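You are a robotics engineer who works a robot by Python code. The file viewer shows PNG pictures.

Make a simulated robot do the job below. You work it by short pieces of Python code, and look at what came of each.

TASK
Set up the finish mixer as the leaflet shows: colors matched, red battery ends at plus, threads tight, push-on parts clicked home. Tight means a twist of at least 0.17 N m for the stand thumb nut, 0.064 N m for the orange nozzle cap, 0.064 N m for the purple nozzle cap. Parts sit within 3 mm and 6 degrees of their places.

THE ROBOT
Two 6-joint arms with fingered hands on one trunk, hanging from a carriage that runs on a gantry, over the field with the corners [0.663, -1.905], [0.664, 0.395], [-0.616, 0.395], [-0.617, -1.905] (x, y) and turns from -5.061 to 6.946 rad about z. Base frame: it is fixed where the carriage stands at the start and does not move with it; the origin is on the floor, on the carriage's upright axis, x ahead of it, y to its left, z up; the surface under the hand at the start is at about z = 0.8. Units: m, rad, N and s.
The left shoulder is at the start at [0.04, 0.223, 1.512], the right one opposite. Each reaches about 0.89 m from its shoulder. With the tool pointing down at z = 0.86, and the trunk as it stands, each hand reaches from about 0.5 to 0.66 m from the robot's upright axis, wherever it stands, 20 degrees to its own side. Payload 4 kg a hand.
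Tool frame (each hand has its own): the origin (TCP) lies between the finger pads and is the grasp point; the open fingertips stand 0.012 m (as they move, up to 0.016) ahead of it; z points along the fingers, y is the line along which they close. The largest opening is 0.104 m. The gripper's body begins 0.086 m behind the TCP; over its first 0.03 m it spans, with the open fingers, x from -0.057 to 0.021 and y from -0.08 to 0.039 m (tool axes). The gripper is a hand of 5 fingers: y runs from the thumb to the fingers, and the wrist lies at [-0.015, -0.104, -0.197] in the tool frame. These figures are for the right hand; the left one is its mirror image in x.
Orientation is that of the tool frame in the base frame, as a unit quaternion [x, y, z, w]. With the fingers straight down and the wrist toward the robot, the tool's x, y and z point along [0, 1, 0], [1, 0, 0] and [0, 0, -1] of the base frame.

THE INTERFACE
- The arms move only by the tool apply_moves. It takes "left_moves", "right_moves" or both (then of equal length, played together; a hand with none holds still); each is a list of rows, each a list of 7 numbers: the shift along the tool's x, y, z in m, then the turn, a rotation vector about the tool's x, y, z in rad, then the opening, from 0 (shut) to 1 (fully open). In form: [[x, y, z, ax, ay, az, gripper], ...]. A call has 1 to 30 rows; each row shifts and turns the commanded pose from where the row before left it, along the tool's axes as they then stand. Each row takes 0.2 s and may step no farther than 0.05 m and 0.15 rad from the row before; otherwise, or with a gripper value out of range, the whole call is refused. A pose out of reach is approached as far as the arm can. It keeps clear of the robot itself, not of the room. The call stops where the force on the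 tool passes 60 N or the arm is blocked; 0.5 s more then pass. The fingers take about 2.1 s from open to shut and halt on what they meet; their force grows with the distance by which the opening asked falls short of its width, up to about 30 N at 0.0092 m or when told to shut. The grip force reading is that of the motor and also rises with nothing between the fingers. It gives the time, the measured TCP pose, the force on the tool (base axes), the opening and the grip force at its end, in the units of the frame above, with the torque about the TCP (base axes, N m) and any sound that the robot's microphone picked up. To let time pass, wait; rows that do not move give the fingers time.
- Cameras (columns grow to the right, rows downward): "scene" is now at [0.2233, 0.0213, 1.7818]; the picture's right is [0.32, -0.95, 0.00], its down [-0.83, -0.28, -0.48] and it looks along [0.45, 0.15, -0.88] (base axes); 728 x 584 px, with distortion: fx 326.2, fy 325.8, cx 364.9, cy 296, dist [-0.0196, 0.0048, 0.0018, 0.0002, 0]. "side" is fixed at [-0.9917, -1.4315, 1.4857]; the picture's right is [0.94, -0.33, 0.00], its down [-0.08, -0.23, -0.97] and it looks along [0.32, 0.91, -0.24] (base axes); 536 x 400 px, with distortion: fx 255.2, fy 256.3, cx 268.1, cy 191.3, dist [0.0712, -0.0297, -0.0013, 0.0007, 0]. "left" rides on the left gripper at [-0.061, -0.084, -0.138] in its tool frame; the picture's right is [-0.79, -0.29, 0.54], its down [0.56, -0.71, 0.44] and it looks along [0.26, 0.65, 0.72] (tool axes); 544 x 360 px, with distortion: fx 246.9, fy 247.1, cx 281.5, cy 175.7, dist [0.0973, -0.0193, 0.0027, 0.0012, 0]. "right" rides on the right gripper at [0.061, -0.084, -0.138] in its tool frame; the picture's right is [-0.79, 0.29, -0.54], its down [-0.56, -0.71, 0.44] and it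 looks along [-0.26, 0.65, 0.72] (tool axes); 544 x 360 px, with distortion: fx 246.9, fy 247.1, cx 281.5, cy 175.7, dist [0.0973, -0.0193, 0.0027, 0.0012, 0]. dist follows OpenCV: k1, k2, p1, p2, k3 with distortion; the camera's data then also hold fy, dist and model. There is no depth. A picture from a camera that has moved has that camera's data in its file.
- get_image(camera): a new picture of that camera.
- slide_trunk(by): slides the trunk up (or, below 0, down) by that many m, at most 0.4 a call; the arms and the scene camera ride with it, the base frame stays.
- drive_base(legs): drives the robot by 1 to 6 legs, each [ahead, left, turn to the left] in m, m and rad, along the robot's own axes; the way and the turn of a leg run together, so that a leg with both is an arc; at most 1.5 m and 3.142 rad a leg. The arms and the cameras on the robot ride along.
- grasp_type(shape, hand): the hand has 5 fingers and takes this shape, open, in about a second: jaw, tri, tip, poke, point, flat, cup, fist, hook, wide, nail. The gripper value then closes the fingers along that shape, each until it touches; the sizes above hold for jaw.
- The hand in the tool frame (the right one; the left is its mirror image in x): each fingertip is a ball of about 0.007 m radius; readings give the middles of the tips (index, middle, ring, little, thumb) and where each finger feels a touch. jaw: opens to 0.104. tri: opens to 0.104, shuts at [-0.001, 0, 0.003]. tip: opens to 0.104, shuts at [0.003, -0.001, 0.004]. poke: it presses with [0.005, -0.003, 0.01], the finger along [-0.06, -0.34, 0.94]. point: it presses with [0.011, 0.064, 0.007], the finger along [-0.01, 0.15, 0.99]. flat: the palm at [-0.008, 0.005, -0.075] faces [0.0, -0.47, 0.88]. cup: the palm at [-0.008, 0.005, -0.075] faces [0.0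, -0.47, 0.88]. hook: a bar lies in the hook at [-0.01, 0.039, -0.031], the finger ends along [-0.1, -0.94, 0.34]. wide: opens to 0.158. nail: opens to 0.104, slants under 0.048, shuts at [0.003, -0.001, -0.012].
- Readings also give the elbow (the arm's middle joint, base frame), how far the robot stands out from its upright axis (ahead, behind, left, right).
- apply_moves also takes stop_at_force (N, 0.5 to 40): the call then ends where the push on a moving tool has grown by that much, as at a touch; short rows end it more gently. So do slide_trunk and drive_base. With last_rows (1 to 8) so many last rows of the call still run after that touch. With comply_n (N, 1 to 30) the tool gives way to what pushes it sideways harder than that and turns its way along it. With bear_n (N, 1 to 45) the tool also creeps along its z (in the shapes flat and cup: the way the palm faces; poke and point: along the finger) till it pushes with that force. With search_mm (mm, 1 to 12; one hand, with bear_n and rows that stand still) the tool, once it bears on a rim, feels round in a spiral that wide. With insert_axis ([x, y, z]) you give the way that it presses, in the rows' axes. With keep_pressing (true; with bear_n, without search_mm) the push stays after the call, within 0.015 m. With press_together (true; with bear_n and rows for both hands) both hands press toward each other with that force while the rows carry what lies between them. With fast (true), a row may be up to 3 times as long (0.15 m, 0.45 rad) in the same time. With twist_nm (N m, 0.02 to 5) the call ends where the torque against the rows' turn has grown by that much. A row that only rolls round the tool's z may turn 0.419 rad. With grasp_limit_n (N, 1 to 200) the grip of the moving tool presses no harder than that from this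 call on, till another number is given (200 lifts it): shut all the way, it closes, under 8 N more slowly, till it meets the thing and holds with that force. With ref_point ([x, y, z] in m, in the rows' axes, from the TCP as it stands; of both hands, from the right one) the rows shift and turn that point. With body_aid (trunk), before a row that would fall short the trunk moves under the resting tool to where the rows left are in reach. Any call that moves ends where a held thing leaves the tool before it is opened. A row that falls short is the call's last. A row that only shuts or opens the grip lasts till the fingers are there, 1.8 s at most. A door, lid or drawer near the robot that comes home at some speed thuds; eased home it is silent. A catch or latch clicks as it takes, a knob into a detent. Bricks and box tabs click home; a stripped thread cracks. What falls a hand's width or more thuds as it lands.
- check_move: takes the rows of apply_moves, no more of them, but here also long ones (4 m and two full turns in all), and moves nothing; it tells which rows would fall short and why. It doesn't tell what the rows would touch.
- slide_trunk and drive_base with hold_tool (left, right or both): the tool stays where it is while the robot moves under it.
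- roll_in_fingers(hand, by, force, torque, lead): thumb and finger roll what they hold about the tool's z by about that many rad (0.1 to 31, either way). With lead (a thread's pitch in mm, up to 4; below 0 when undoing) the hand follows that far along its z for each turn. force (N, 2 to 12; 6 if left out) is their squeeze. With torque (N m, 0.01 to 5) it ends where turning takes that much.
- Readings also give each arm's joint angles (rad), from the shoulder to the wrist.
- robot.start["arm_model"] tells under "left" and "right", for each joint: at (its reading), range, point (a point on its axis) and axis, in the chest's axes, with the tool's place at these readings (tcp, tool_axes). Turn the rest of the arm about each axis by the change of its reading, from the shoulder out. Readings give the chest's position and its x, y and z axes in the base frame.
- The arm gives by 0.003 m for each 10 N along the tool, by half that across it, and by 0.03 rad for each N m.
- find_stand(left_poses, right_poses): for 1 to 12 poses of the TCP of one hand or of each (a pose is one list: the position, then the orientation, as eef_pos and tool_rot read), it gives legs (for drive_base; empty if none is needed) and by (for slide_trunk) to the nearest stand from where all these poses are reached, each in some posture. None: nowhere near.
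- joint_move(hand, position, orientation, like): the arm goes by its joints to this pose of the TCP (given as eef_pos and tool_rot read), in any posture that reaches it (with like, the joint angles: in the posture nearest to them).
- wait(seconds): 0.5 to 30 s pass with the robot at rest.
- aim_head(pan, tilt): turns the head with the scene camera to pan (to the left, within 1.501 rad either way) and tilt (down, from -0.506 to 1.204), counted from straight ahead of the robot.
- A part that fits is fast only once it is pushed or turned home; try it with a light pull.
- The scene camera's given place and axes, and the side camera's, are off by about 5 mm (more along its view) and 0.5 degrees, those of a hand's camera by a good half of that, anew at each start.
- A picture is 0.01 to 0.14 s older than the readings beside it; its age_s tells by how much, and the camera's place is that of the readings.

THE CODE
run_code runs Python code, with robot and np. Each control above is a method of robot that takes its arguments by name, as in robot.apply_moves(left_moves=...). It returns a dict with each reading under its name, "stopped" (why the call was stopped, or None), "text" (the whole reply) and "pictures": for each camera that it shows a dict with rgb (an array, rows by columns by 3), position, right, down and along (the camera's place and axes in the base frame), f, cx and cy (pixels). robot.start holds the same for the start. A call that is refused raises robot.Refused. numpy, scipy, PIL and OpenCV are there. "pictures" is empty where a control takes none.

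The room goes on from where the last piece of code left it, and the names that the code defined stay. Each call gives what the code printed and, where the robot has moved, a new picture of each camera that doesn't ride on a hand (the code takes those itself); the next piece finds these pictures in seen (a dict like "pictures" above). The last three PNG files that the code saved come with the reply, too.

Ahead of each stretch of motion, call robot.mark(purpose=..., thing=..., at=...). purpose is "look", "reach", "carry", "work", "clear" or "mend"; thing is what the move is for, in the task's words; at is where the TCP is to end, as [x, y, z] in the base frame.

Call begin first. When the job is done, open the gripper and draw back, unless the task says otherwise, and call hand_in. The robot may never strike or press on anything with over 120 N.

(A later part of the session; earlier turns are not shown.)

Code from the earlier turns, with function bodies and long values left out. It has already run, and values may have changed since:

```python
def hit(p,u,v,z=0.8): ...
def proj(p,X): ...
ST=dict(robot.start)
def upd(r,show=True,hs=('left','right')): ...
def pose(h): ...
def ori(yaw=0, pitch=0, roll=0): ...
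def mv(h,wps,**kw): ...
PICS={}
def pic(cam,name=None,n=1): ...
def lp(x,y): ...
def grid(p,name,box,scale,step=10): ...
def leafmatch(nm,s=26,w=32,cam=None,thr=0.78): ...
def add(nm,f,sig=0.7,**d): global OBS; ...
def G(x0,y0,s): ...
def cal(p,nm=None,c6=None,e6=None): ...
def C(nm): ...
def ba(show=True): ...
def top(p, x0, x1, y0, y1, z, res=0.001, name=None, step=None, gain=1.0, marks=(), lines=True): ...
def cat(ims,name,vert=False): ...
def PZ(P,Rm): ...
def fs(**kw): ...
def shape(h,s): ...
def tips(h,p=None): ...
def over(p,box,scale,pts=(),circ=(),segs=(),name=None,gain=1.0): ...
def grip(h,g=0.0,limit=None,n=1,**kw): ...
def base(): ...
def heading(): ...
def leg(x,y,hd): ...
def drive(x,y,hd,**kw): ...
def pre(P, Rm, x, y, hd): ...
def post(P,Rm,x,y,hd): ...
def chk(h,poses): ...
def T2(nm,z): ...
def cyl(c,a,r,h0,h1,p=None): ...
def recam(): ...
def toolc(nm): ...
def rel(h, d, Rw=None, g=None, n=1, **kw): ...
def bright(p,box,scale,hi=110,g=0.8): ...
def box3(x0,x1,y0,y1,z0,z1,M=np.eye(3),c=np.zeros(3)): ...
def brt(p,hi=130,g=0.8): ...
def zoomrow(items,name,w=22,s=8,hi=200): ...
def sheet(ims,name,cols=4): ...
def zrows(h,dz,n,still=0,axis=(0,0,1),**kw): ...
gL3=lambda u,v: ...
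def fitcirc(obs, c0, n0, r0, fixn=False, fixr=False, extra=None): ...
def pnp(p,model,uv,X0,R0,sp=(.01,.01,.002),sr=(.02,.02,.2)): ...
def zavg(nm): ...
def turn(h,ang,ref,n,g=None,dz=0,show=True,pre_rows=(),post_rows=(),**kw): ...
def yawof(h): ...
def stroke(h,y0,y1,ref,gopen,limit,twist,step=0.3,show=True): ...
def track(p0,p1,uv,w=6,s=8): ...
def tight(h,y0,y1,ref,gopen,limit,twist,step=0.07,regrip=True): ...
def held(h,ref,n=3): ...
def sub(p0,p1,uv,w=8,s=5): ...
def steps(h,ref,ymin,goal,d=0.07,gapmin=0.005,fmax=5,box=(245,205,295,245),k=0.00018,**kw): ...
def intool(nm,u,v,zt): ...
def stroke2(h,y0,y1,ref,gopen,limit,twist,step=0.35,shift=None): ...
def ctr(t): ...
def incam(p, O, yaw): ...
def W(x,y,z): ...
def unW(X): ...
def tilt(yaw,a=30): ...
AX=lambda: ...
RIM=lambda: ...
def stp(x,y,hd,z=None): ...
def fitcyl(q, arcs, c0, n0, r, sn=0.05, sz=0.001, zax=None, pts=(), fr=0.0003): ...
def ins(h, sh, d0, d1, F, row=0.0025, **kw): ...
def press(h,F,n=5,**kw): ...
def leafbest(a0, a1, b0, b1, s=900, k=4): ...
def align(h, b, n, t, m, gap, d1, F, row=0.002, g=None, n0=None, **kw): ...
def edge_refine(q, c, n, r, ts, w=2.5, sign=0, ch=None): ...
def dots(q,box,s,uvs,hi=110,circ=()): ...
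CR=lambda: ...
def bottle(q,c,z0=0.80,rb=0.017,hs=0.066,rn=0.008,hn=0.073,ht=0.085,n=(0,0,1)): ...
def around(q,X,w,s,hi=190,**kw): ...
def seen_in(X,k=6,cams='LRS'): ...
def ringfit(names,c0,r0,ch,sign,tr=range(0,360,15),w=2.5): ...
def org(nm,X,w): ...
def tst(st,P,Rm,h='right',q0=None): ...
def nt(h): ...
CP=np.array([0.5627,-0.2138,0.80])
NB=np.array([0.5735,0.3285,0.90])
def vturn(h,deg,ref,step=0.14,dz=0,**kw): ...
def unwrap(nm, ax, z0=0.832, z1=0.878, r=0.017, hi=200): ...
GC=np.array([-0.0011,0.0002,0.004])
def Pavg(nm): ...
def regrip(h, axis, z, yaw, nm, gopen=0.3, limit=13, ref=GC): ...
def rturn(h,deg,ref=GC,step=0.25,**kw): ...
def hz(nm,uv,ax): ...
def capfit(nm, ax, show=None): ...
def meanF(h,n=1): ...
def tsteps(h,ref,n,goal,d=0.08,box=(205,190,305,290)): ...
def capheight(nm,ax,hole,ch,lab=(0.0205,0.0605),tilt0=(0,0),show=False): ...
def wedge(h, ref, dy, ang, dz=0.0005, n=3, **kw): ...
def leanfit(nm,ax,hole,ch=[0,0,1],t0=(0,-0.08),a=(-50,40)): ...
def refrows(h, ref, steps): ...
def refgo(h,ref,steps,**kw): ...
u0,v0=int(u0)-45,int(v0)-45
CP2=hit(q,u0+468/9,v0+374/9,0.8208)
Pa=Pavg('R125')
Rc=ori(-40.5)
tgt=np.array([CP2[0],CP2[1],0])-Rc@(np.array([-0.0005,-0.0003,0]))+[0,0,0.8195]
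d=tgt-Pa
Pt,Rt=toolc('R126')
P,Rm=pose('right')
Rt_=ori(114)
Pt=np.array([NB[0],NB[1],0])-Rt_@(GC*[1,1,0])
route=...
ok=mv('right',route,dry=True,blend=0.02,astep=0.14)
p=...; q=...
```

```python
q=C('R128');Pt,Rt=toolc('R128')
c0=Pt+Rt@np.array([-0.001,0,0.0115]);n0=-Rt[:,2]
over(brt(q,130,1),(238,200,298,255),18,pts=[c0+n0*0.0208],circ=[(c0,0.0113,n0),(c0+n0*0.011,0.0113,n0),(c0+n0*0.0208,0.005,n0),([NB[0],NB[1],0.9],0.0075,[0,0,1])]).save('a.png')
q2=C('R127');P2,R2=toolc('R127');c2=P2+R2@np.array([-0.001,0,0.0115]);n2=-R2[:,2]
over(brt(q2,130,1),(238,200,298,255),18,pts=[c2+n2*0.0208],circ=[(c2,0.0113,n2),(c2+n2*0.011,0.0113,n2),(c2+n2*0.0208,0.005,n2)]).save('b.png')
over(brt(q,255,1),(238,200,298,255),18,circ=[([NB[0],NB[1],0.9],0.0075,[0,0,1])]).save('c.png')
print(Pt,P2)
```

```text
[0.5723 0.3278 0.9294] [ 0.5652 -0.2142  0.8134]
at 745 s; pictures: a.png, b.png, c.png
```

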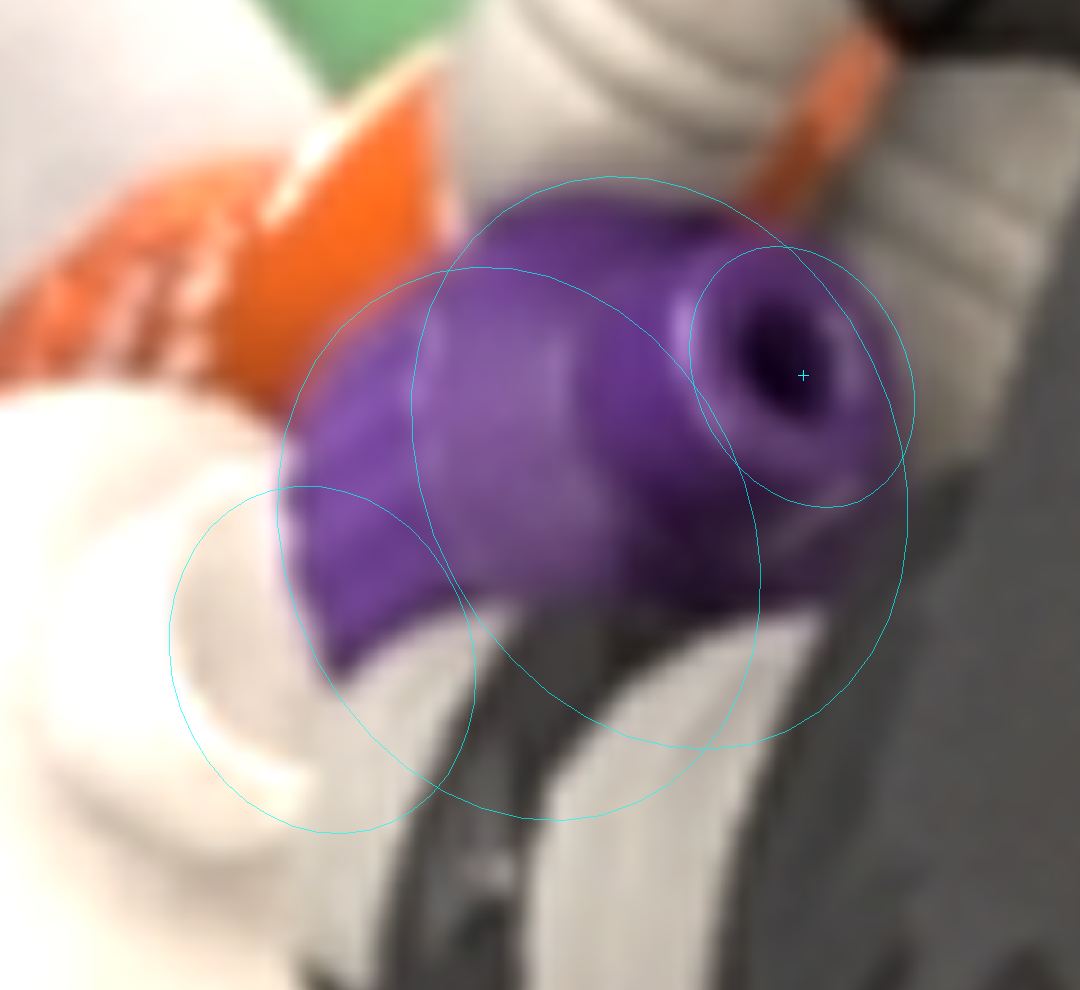

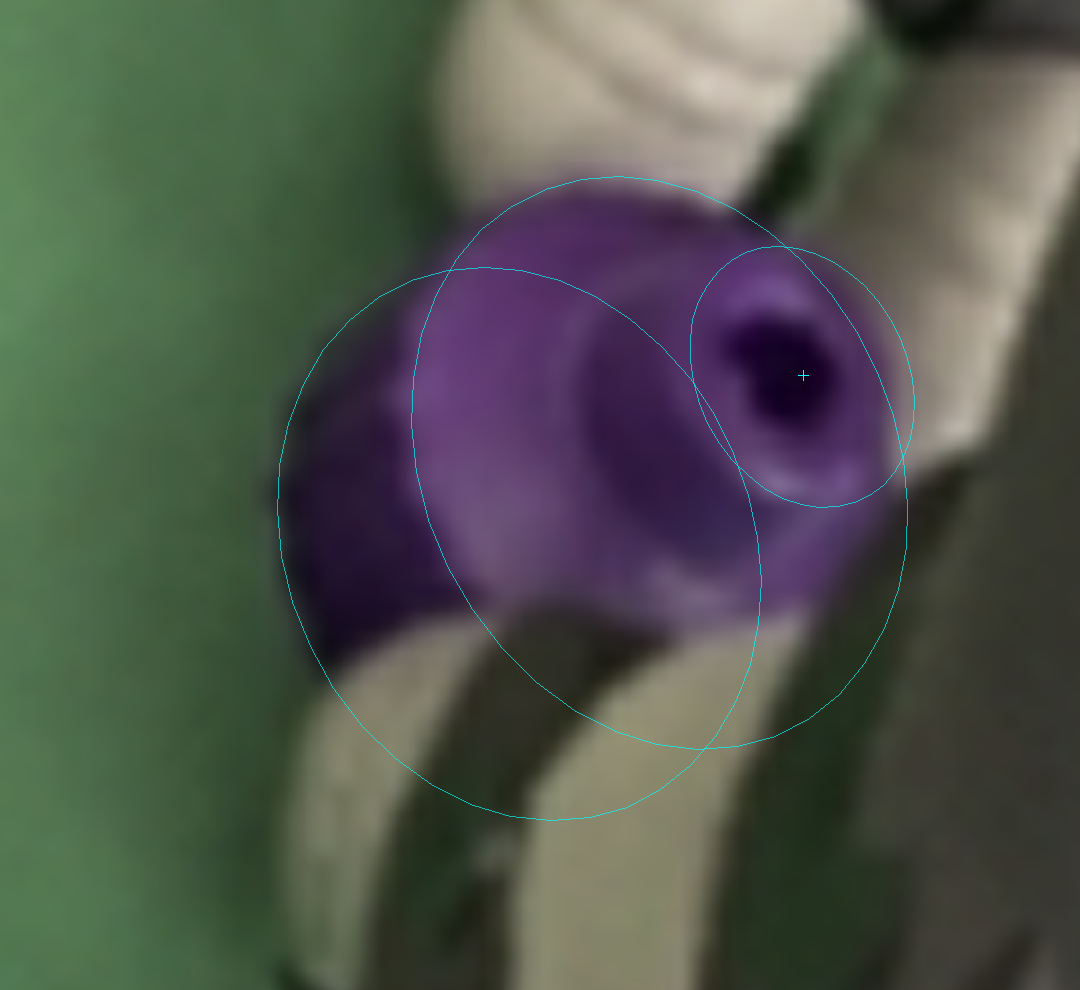

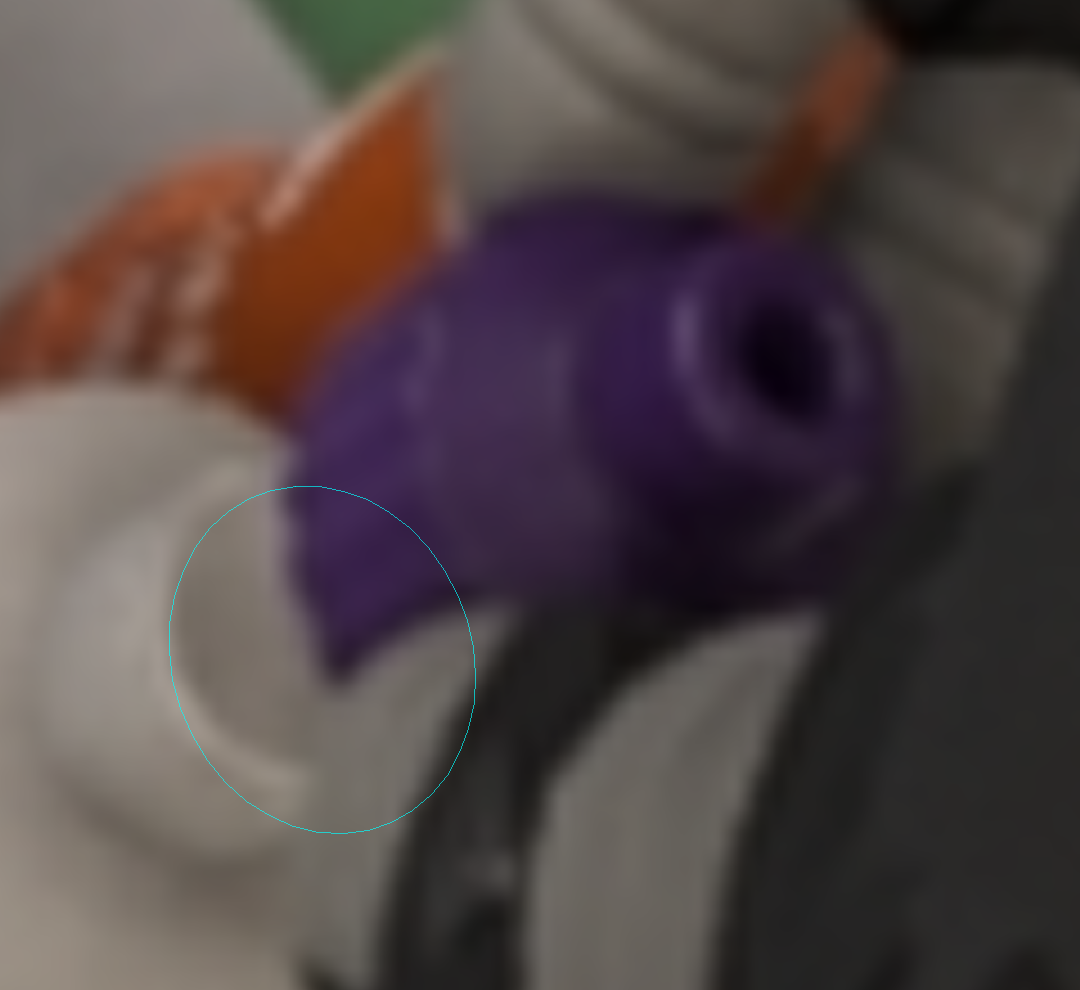

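```python
T=lambda L:[(238+u/18,200+v/18) for u,v in L]
cn,nn=fitcyl(q,[(0,None,T([(225,462),(170,530),(152,620),(168,700),(212,768),(285,808)]))],[NB[0],NB[1],0.900],[0,0,1],0.0075,sn=0.005,sz=0.0005,fr=0.0003)
cc,nc=fitcyl(q,[(0,0.0113,T([(318,370),(290,440),(283,500),(295,580),(325,665)])),(0.011,0.0113,T([(425,340),(420,420),(432,490),(520,210),(590,186)]))],c0,n0,0.0113,sn=0.03,sz=0.0005,pts=[(0.0203,T([(785,362)])[0])],fr=0.0003)
cc2,nc2=fitcyl(q2,[(0,0.0113,T([(305,365),(277,440),(273,500),(288,580),(320,665)])),(0.011,0.0113,T([(405,340),(402,420),(415,490),(500,200),(590,178)]))],c2,n2,0.0113,sn=0.03,sz=0.0005,pts=[(0.0203,T([(785,370)])[0])],fr=0.0003)
b=Rt.T@(cc-Pt);n=Rt.T@nc;t=Rt.T@(cn-Pt);m=Rt.T@np.array([0,0,1.])
print('cap',b,n,'on table',R2.T@(cc2-P2),R2.T@nc2,R2.T@[0,0,1.]);print('neck',t,m)
over(brt(q,200,1),(238,200,298,255),14,circ=[(cc,0.0113,nc),(cc+nc*0.011,0.0113,nc),(cn,0.0075,nn)]).save('a.png')
```

```text
cyl c [0.5722 0.3287 0.9   ] n [ 0.0003 -0.0001  1.    ] dr 0.0003 rms 0.19
cyl c [0.5732 0.3281 0.9178] n [-0.0252  0.0104  0.9996] dr -0.0004 rms 0.15
cyl c [ 0.5648 -0.2148  0.8018] n [0.0075 0.0124 0.9999] dr -0.0001 rms 0.15
cap [-0.0009 -0.0001  0.0116] [ 0.0134  0.0256 -0.9996] on table [-0.0007  0.0002  0.0116] [ 0.0134 -0.0026 -0.9999] [-0.0009 -0.0003 -1.    ]
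neck [-0.0001  0.0008  0.0294] [-0.0054  0.0058 -1.    ]
at 745 s; pictures: a.png
```

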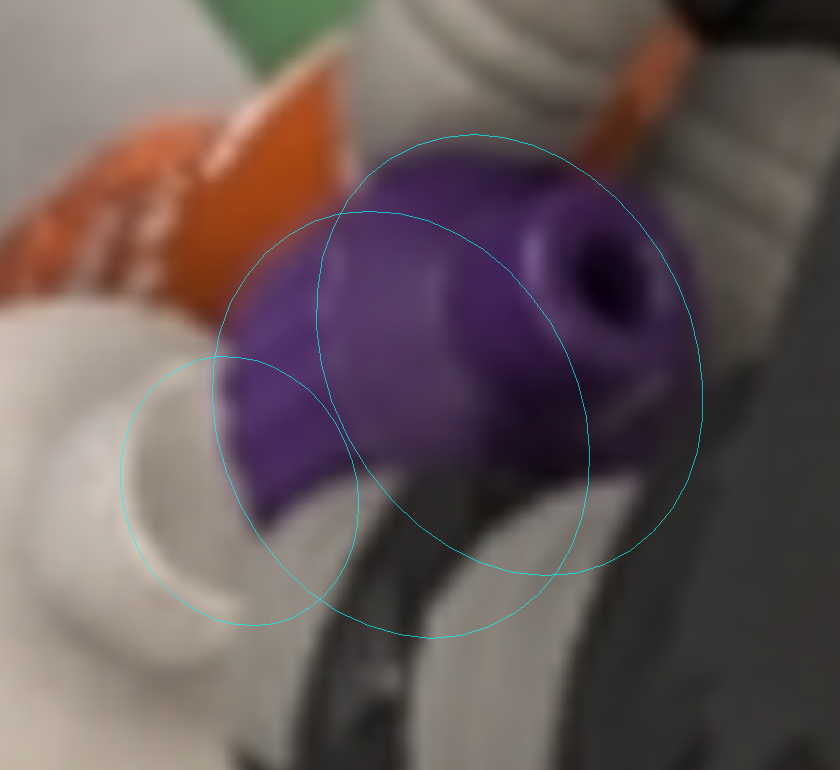

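```python
r=align('right',b,[0,0.02,-1],t,m,0.003,0.010,3.0)
p=pic('right','R129',n=3);q=C('R129')
sheet([bright(PICS['R97'],(205,190,305,290),6,170),bright(p,(205,190,305,290),6,170)],'a.png',2)
unwrap('R129',NB).save('b.png');print(ST['right_touch'])
```

```text
t 747.3 stopped: stopped in row 8 (right hand): the force on the tool changed by as much as was asked; the commanded pose now lies on the row's line, as far along as the tool got | right joints allow a turn about the tool's z of: [3.665, -0.698] | stopped in row 8 (right hand): the force on the tool changed by as much as was asked; the commanded pose now lies on the row's line, as far along as the tool got
  right P [0.5734 0.3299 0.9067] rot [  1.   -0.6 114. ] F [0.9, -0.4, 1.6] T [0.02, 0.0, 0.0] gap 0.0149 grip 11.4
    right_touch: [[0.0033, 0.0084, 0.0036], [-0.0069, 0.0069, 0.0027], -, -, [-0.0002, -0.0107, 0.0036]]
   part point past target: 0.0046, aside [-0.0021  0.0002  0.    ] F tool [-0.7 -0.7 -1.6]
[[0.0033, 0.0084, 0.0036], [-0.0069, 0.0069, 0.0027], None, None, [-0.0002, -0.0107, 0.0036]]
at 747 s; pictures: scene, side, a.png, b.png
```

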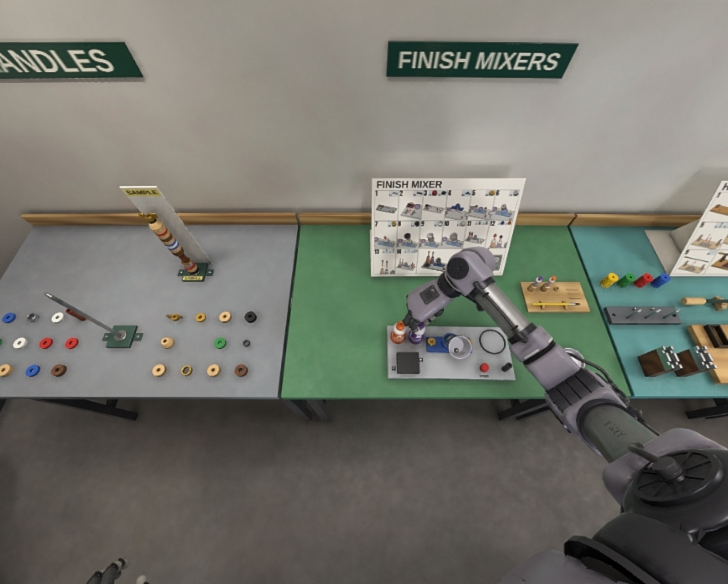

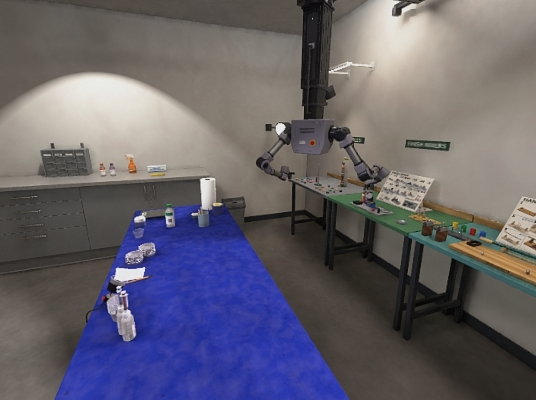

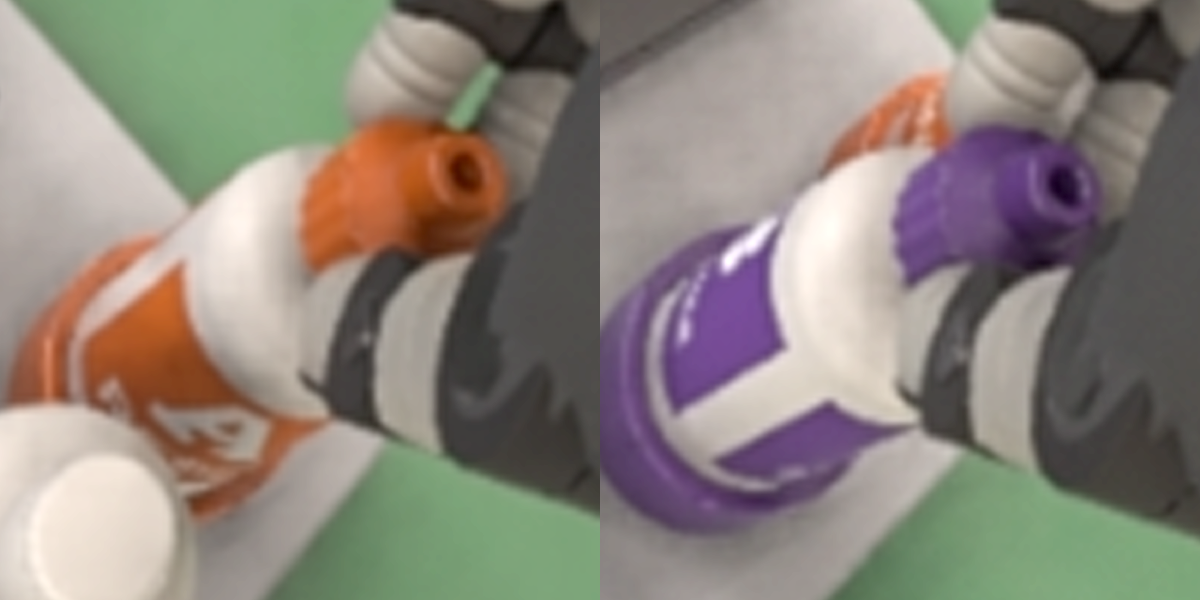

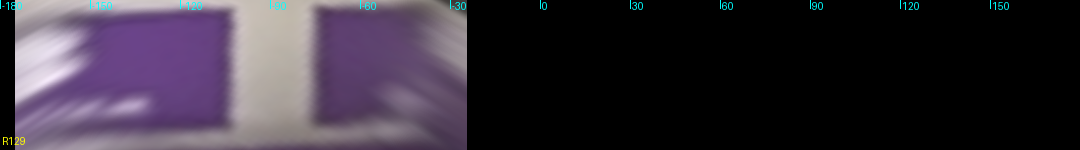

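```python
refB=np.array([-0.0008,0.0,0.005])
robot.mark(purpose='work',thing='purple nozzle cap',at=[0.573,0.329,0.904])
r=vturn('right',190,refB,step=0.14,bear_n=4,twist_nm=0.1)
p=pic('right','R130',n=3);q=C('R130')
bright(p,(180,170,330,310),5,170).save('a.png');unwrap('R130',NB).save('b.png');print(ST['right_touch'])
```

```text
t 752.6 stopped: None | right joints allow a turn about the tool's z of: [0.349, -3.84]
  right P [0.5733 0.3306 0.9049] rot [ -0.7  -0.9 -76. ] F [-0.5, 0.6, 2.8] T [-0.03, 0.03, 0.03] gap 0.0135 grip 12.0
    right_touch: [[0.0045, 0.0092, 0.0029], [-0.007, 0.0064, 0.0029], -, -, [0.0, -0.0112, 0.0033]]
   yaw -76.0 ref at [0.5725 0.3303 0.8999]
[[0.0045, 0.0092, 0.0029], [-0.007, 0.0064, 0.0029], None, None, [0.0, -0.0112, 0.0033]]
at 753 s; pictures: scene, side, a.png, b.png
```

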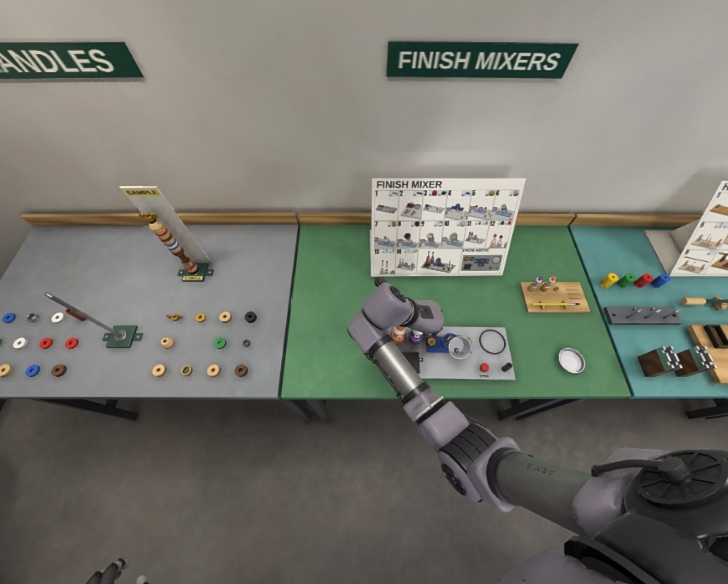

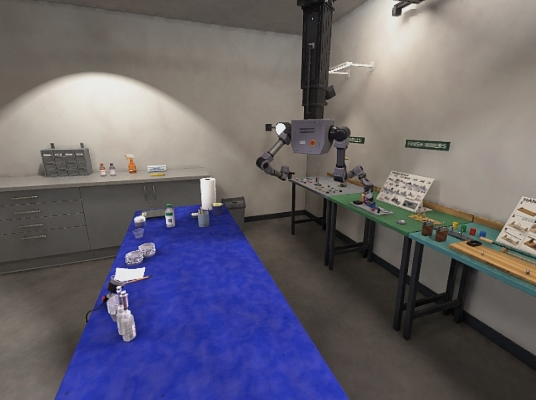

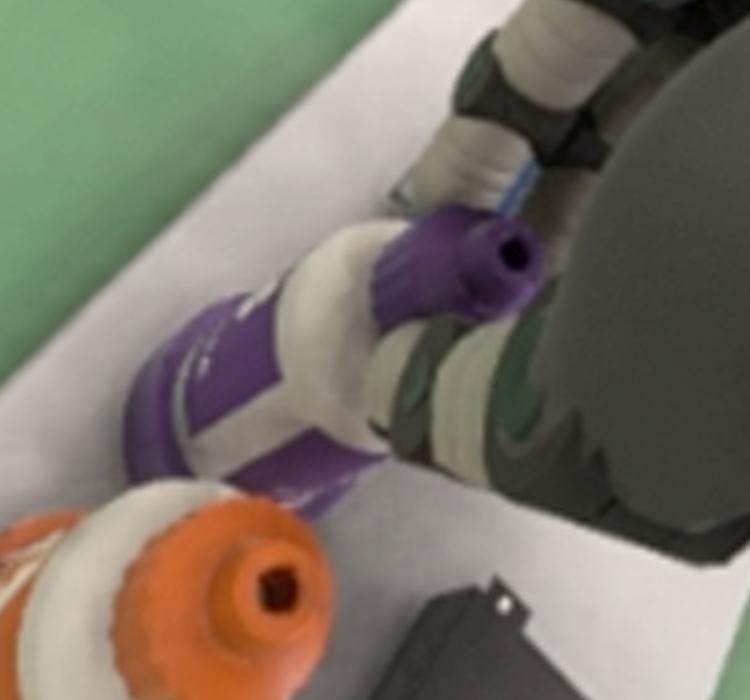

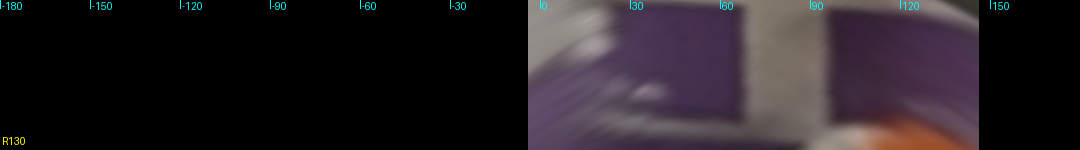

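```python
def holeuv(nm,guess,w=4):
    im=PICS[nm]['rgb'].astype(float).sum(2);u,v=int(round(guess[0])),int(round(guess[1]))
    a=im[v-w:v+w+1,u-w:u+w+1];th=a.min()+0.45*(np.median(a)-a.min());wt=np.clip(th-a,0,None)
    yy,xx=np.mgrid[v-w:v+w+1,u-w:u+w+1];return (float((wt*xx).sum()/wt.sum()),float((wt*yy).sum()/wt.sum()))
ims=[]
for nm in('R129','R130'):
    h_=holeuv(nm,(282.5,220.5));print(h_)
    ims.append(capheight(nm,(0.5728,0.3288),h_,[0,1,0]))
sheet(ims,'a.png',2)
print(Pavg('R129'),Pavg('R130'))
```

```text
(281.9991464845833, 221.1002880614531)
R129 base [0.573  0.3301 0.8145] axis [ 0.    -0.017  1.   ] nozzle 0.1019 miss 0.0001
(282.8442521631644, 220.8376222047421)
R130 base [0.5718 0.3261 0.8143] axis [0.004 0.03  1.   ] nozzle 0.1016 miss 0.0004
[0.5729 0.3293 0.9069] [0.5733 0.3294 0.9051]
at 753 s; pictures: a.png
```

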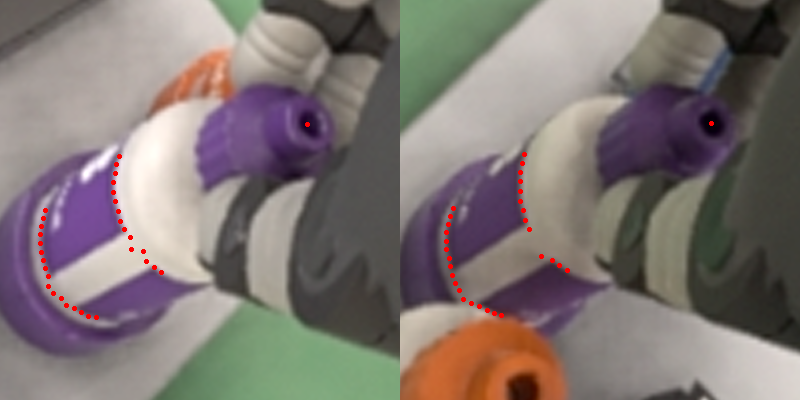

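```python
robot.mark(purpose='work',thing='purple nozzle cap',at=[0.573,0.323,0.904])
rows=refrows('right',refB,[((0,-0.0008,0.0016),(0,0,0),0,1),((0,0,0),(0,0,np.radians(190)),0,23)][:1])
Rm=pose('right')[1];wz=Rm.T@np.array([0,0,1.])
rows+=[[0,0,0,*map(float,wz*np.radians(190)/23),0]]*23
rows2=refrows('right',refB,[((0,-0.0008,0.0016),(0,0,0),0,1),((0,0,0),(0,0,0),-np.radians(190),9)])
print(Rm[:,2])
r=upd(robot.apply_moves(right_moves=rows2,ref_point=[float(x) for x in refB],grasp_limit_n=16),hs=('right',))
P,Rm=pose('right');print(yawof('right'),P+Rm@refB,Rm[:,2])
p=pic('right','R131',n=3);h_=holeuv('R131',(282.5,220.5));capheight('R131',(0.5728,0.3288),h_,[0,1,0]).save('a.png');unwrap('R131',NB).save('b.png')
```

```text
[ 0.0042 -0.0176 -0.9998]
t 755.1 stopped: None | right joints allow a turn about the tool's z of: [3.665, -0.524]
  right P [0.5726 0.3285 0.9068] rot [ -0.6   0.6 113.7] F [-0.1, -0.3, 4.8] T [0.05, 0.0, 0.02] gap 0.0134 grip 15.8
    right_touch: [[0.0042, 0.0088, 0.0032], [-0.0065, 0.007, 0.0053], -, -, [-0.0001, -0.0115, 0.0025]]
113.65423502829577 [0.5733 0.3288 0.9018] [ 0.0025 -0.0117 -0.9999]
R131 base [0.5744 0.3294 0.8145] axis [-0.003 -0.018  1.   ] nozzle 0.1021 miss 0.0002
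at 755 s; pictures: scene, side, a.png, b.png
```

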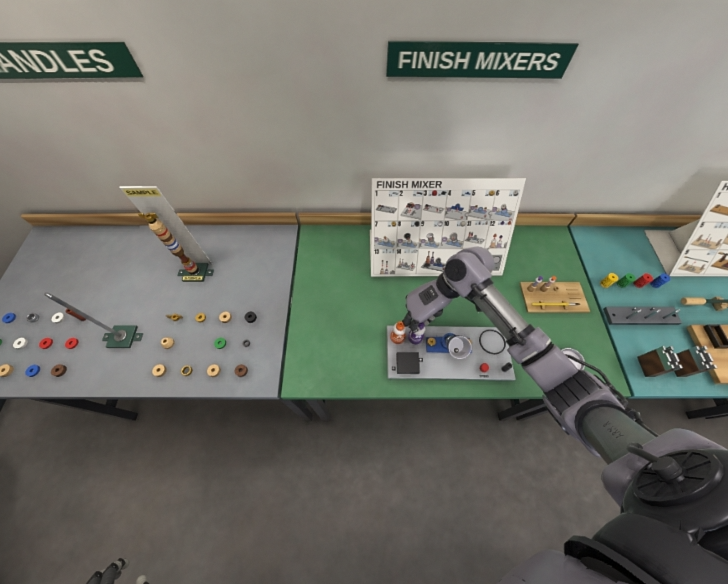

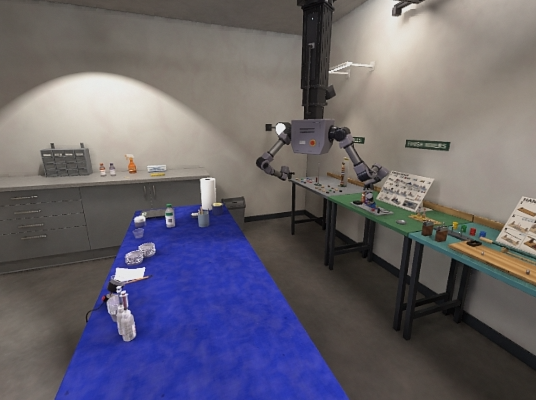

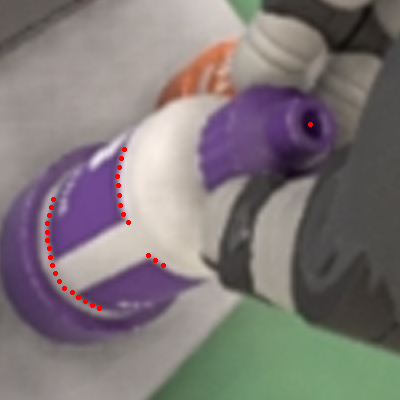

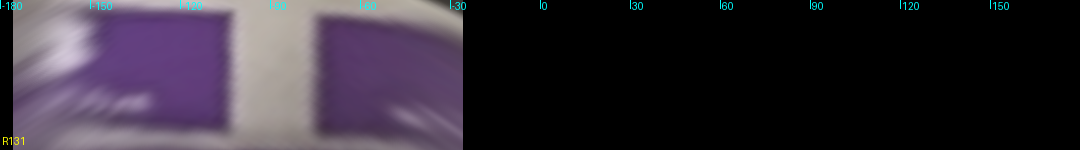

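```python
r=vturn('right',95,refB,step=0.14,bear_n=4.5,twist_nm=0.1)
p=pic('right','R132',n=3);h_=holeuv('R132',(282.5,220.5))
sheet([bright(p,(180,170,330,310),4,170),capheight('R132',(0.5728,0.3288),h_,[0,1,0])],'a.png',2);unwrap('R132',NB).save('b.png');print(ST['right_touch'])
```

```text
t 758.1 stopped: None | right joints allow a turn about the tool's z of: [1.92, -2.269]
  right P [0.5738 0.3298 0.9056] rot [-0.4  0.6 19. ] F [0.9, 0.0, 4.7] T [0.01, -0.04, 0.03] gap 0.0139 grip 16.1
    right_touch: [[0.0042, 0.009, 0.0024], [-0.0066, 0.0073, 0.0041], -, -, [0.0001, -0.0117, 0.0033]]
   yaw 19.0 ref at [0.574  0.329  0.9006]
R132 base [0.5752 0.3273 0.8146] axis [-0.013  0.002  1.   ] nozzle 0.1021 miss 0.0002
[[0.0042, 0.009, 0.0024], [-0.0066, 0.0073, 0.0041], None, None, [0.0001, -0.0117, 0.0033]]
at 758 s; pictures: scene, side, a.png, b.png
```

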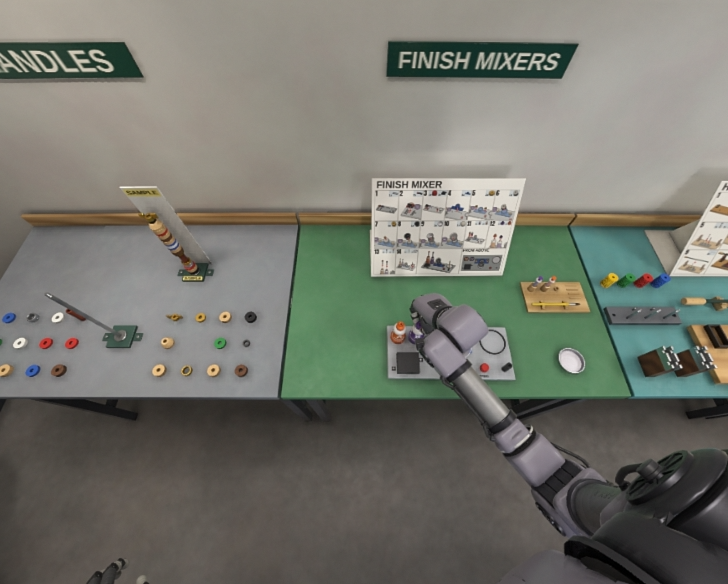

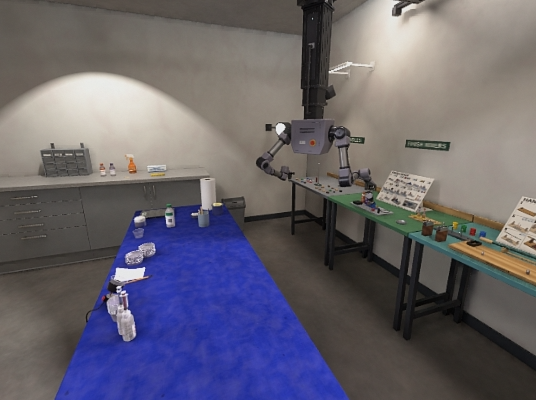

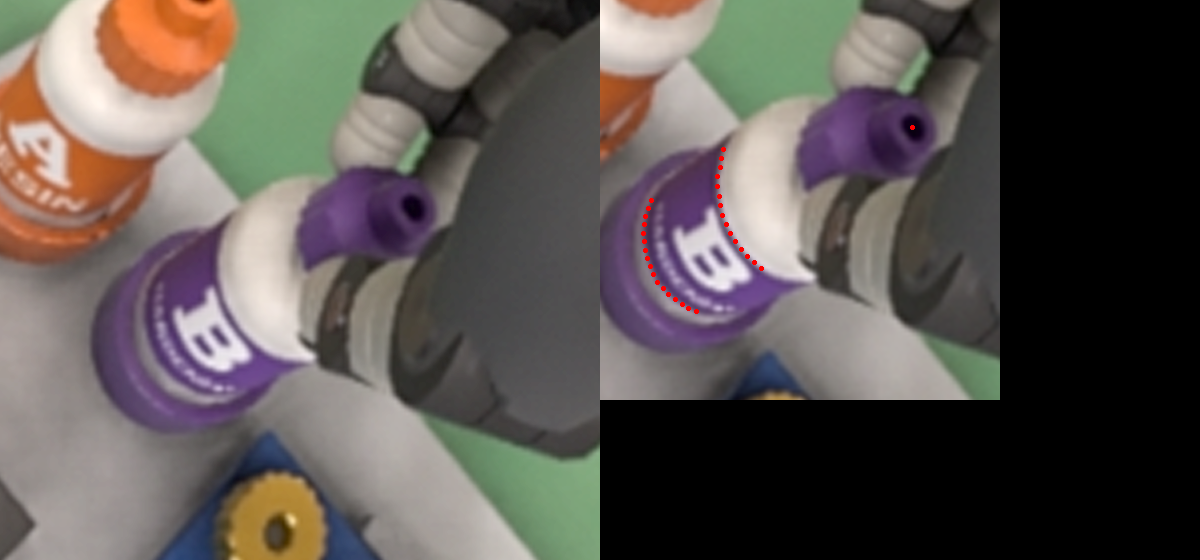

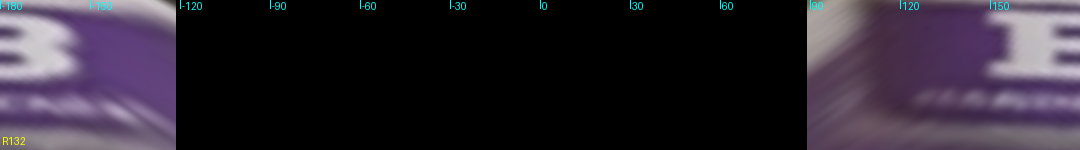

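```python
r=vturn('right',98,refB,step=0.14,bear_n=4.5,twist_nm=0.1)
p=pic('right','R133',n=3);h_=holeuv('R133',(282.5,220.5))
sheet([bright(p,(180,170,330,310),4,170),capheight('R133',(0.5728,0.3288),h_,[0,1,0])],'a.png',2);unwrap('R133',NB).save('b.png');print(ST['right_touch'],Pavg('R133'))
```

```text
t 761.4 stopped: None | right joints allow a turn about the tool's z of: [0.349, -4.014]
  right P [0.5736 0.3281 0.9046] rot [  0.2   1.1 -79.1] F [-1.4, -0.7, 2.2] T [0.02, 0.01, -0.01] gap 0.0143 grip 15.8
    right_touch: [[0.0043, 0.0084, 0.0027], [-0.0076, 0.0076, 0.0054], -, -, [0.0005, -0.0107, 0.0033]]
   yaw -79.1 ref at [0.5728 0.328  0.8996]
R133 base [0.571  0.3279 0.8145] axis [0.017 0.016 1.   ] nozzle 0.1011 miss 0.0004
[[0.0043, 0.0084, 0.0027], [-0.0076, 0.0076, 0.0054], None, None, [0.0005, -0.0107, 0.0033]] [0.5736 0.3284 0.9047]
at 761 s; pictures: scene, side, a.png, b.png
```

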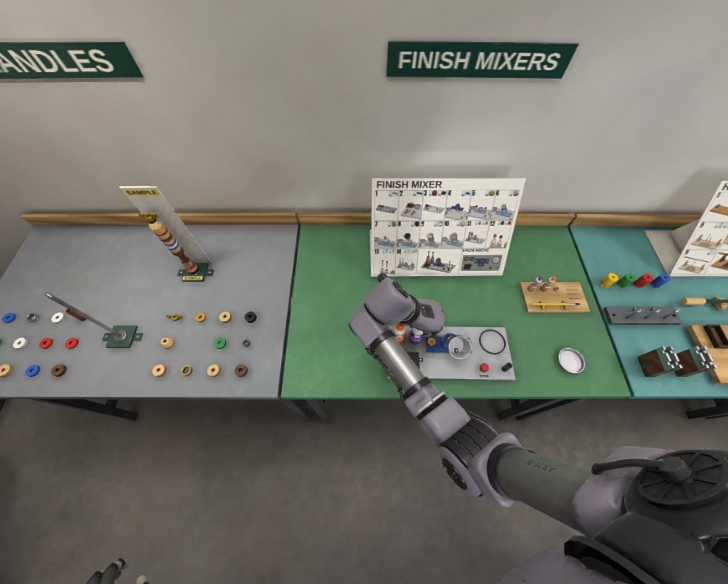

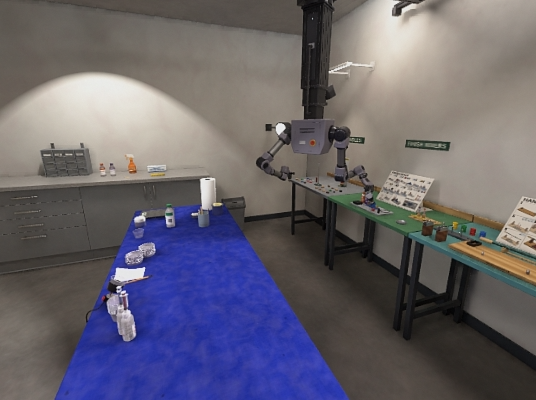

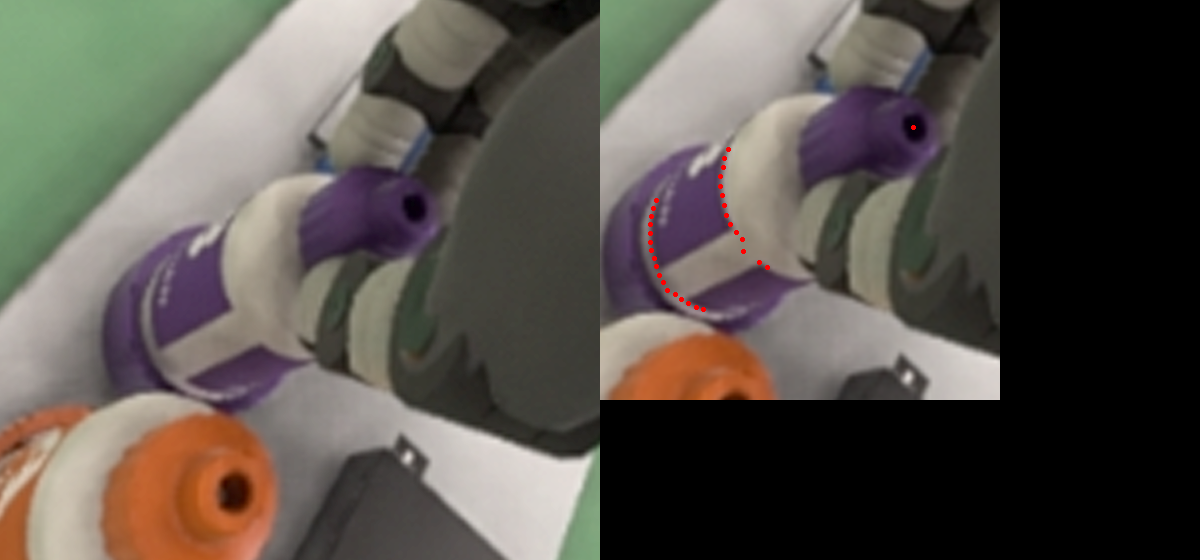

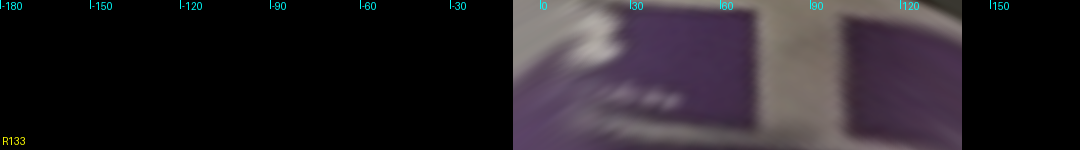

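```python
robot.mark(purpose='reach',thing='purple nozzle cap',at=[0.5733,0.3285,0.9045])
r=regrip('right',(0.5730,0.3285),0.9055,114,'R133',gopen=0.28,limit=16,ref=refB)
p=pic('right','R134',n=3);h_=holeuv('R134',(282.5,220.5))
sheet([bright(p,(180,170,330,310),4,170),capheight('R134',(0.5728,0.3288),h_,[0,1,0])],'a.png',2);unwrap('R134',NB).save('b.png');print(ST['right_touch'],Pavg('R134'),h_)
```

```text
t 766.3 stopped: None | right joints allow a turn about the tool's z of: [3.665, -0.698]
  right P [0.5725 0.329  0.9041] rot [  0.3   0.3 114. ] F [0.0, -0.6, 0.2] T [0.02, -0.03, 0.01] gap 0.0161 grip 10.8
    right_mean force: [-0.17, -0.03, 0.23]
    right_touch: [[0.005, 0.01, 0.0037], [-0.0055, 0.0109, 0.0044], -, -, [-0.0009, -0.0101, 0.0031]]
   yaw 114.0 shift [ 0.0003 -0.0002 -0.0008]
R134 base [0.5715 0.3308 0.8145] axis [ 0.002 -0.017  1.   ] nozzle 0.1002 miss 0.0002
[[0.005, 0.01, 0.0037], [-0.0055, 0.0109, 0.0044], None, None, [-0.0009, -0.0101, 0.0031]] [0.5717 0.3284 0.9042] (284.08034321372855, 219.02756110244405)
at 766 s; pictures: scene, side, a.png, b.png
```

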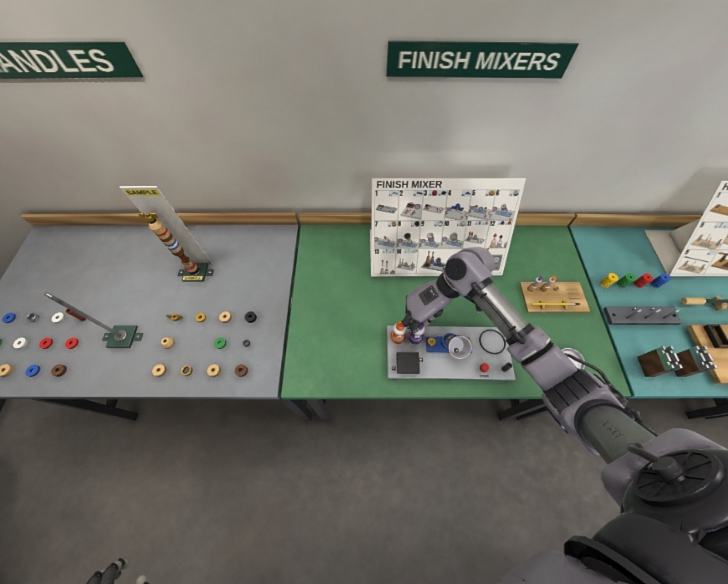

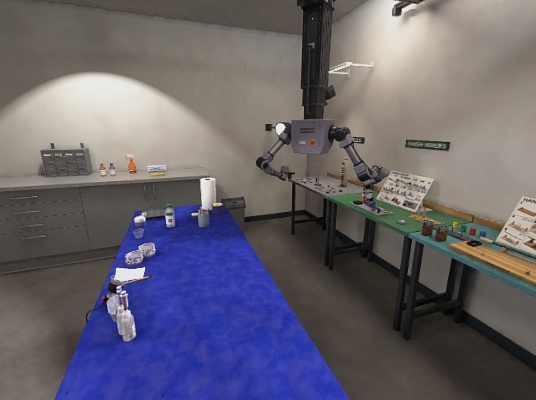

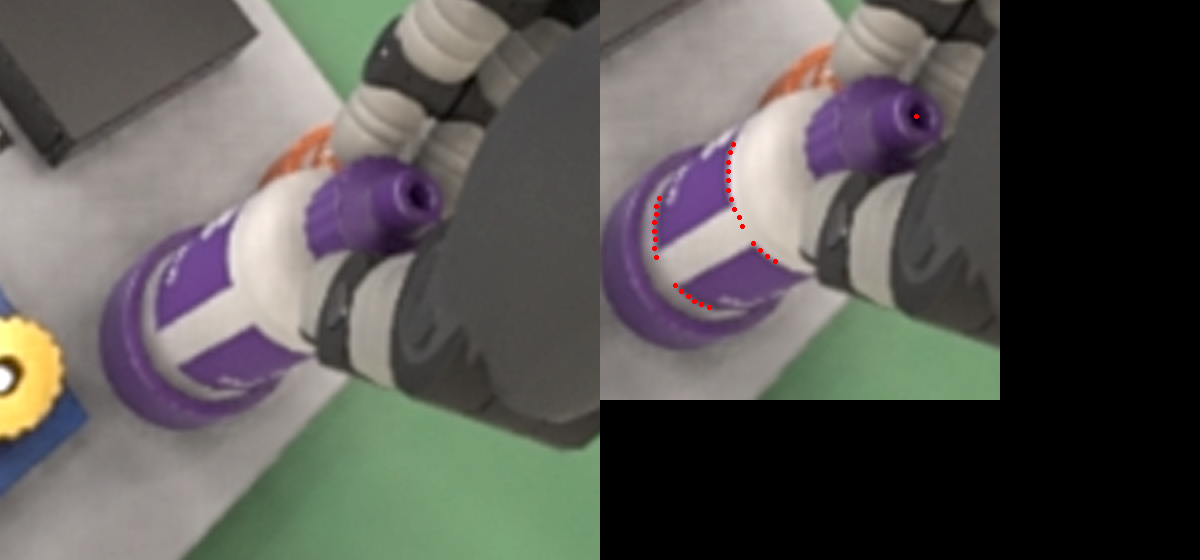

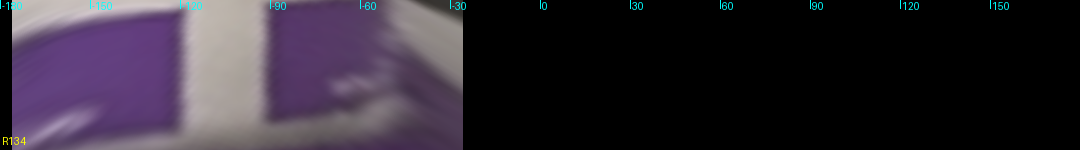

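```python
refB=np.array([-0.0005,0.0003,0.005])
robot.mark(purpose='work',thing='purple nozzle cap',at=[0.573,0.329,0.902])
r=vturn('right',200,refB,step=0.14,bear_n=5,twist_nm=0.1)
p=pic('right','R135',n=3);h_=holeuv('R135',(283.5,220))
sheet([bright(p,(180,170,330,310),4,170),capheight('R135',(0.5728,0.3288),h_,[0,1,0])],'a.png',2);unwrap('R135',(0.572,0.3285)).save('b.png');print(ST['right_touch'],Pavg('R135'),h_)
```

```text
t 771.8 stopped: None | right joints allow a turn about the tool's z of: [0.175, -4.189]
  right P [0.5737 0.3292 0.9013] rot [  0.6  -0.6 -86.1] F [-0.6, 0.6, 5.6] T [0.04, 0.02, 0.07] gap 0.015 grip 16.0
    right_touch: [[0.0044, 0.0095, 0.0027], [-0.0065, 0.0098, 0.0035], -, -, [-0.0015, -0.0104, 0.0029]]
   yaw -86.1 ref at [0.5733 0.3289 0.8963]
R135 base [0.5677 0.3336 0.814 ] axis [ 0.079 -0.096  0.992] nozzle 0.0971 miss 0.0033
[[0.0044, 0.0095, 0.0027], [-0.0065, 0.0098, 0.0035], None, None, [-0.0015, -0.0104, 0.0029]] [0.5743 0.329  0.9015] (285.8277654046028, 218.60356347438753)
at 772 s; pictures: scene, side, a.png, b.png
```

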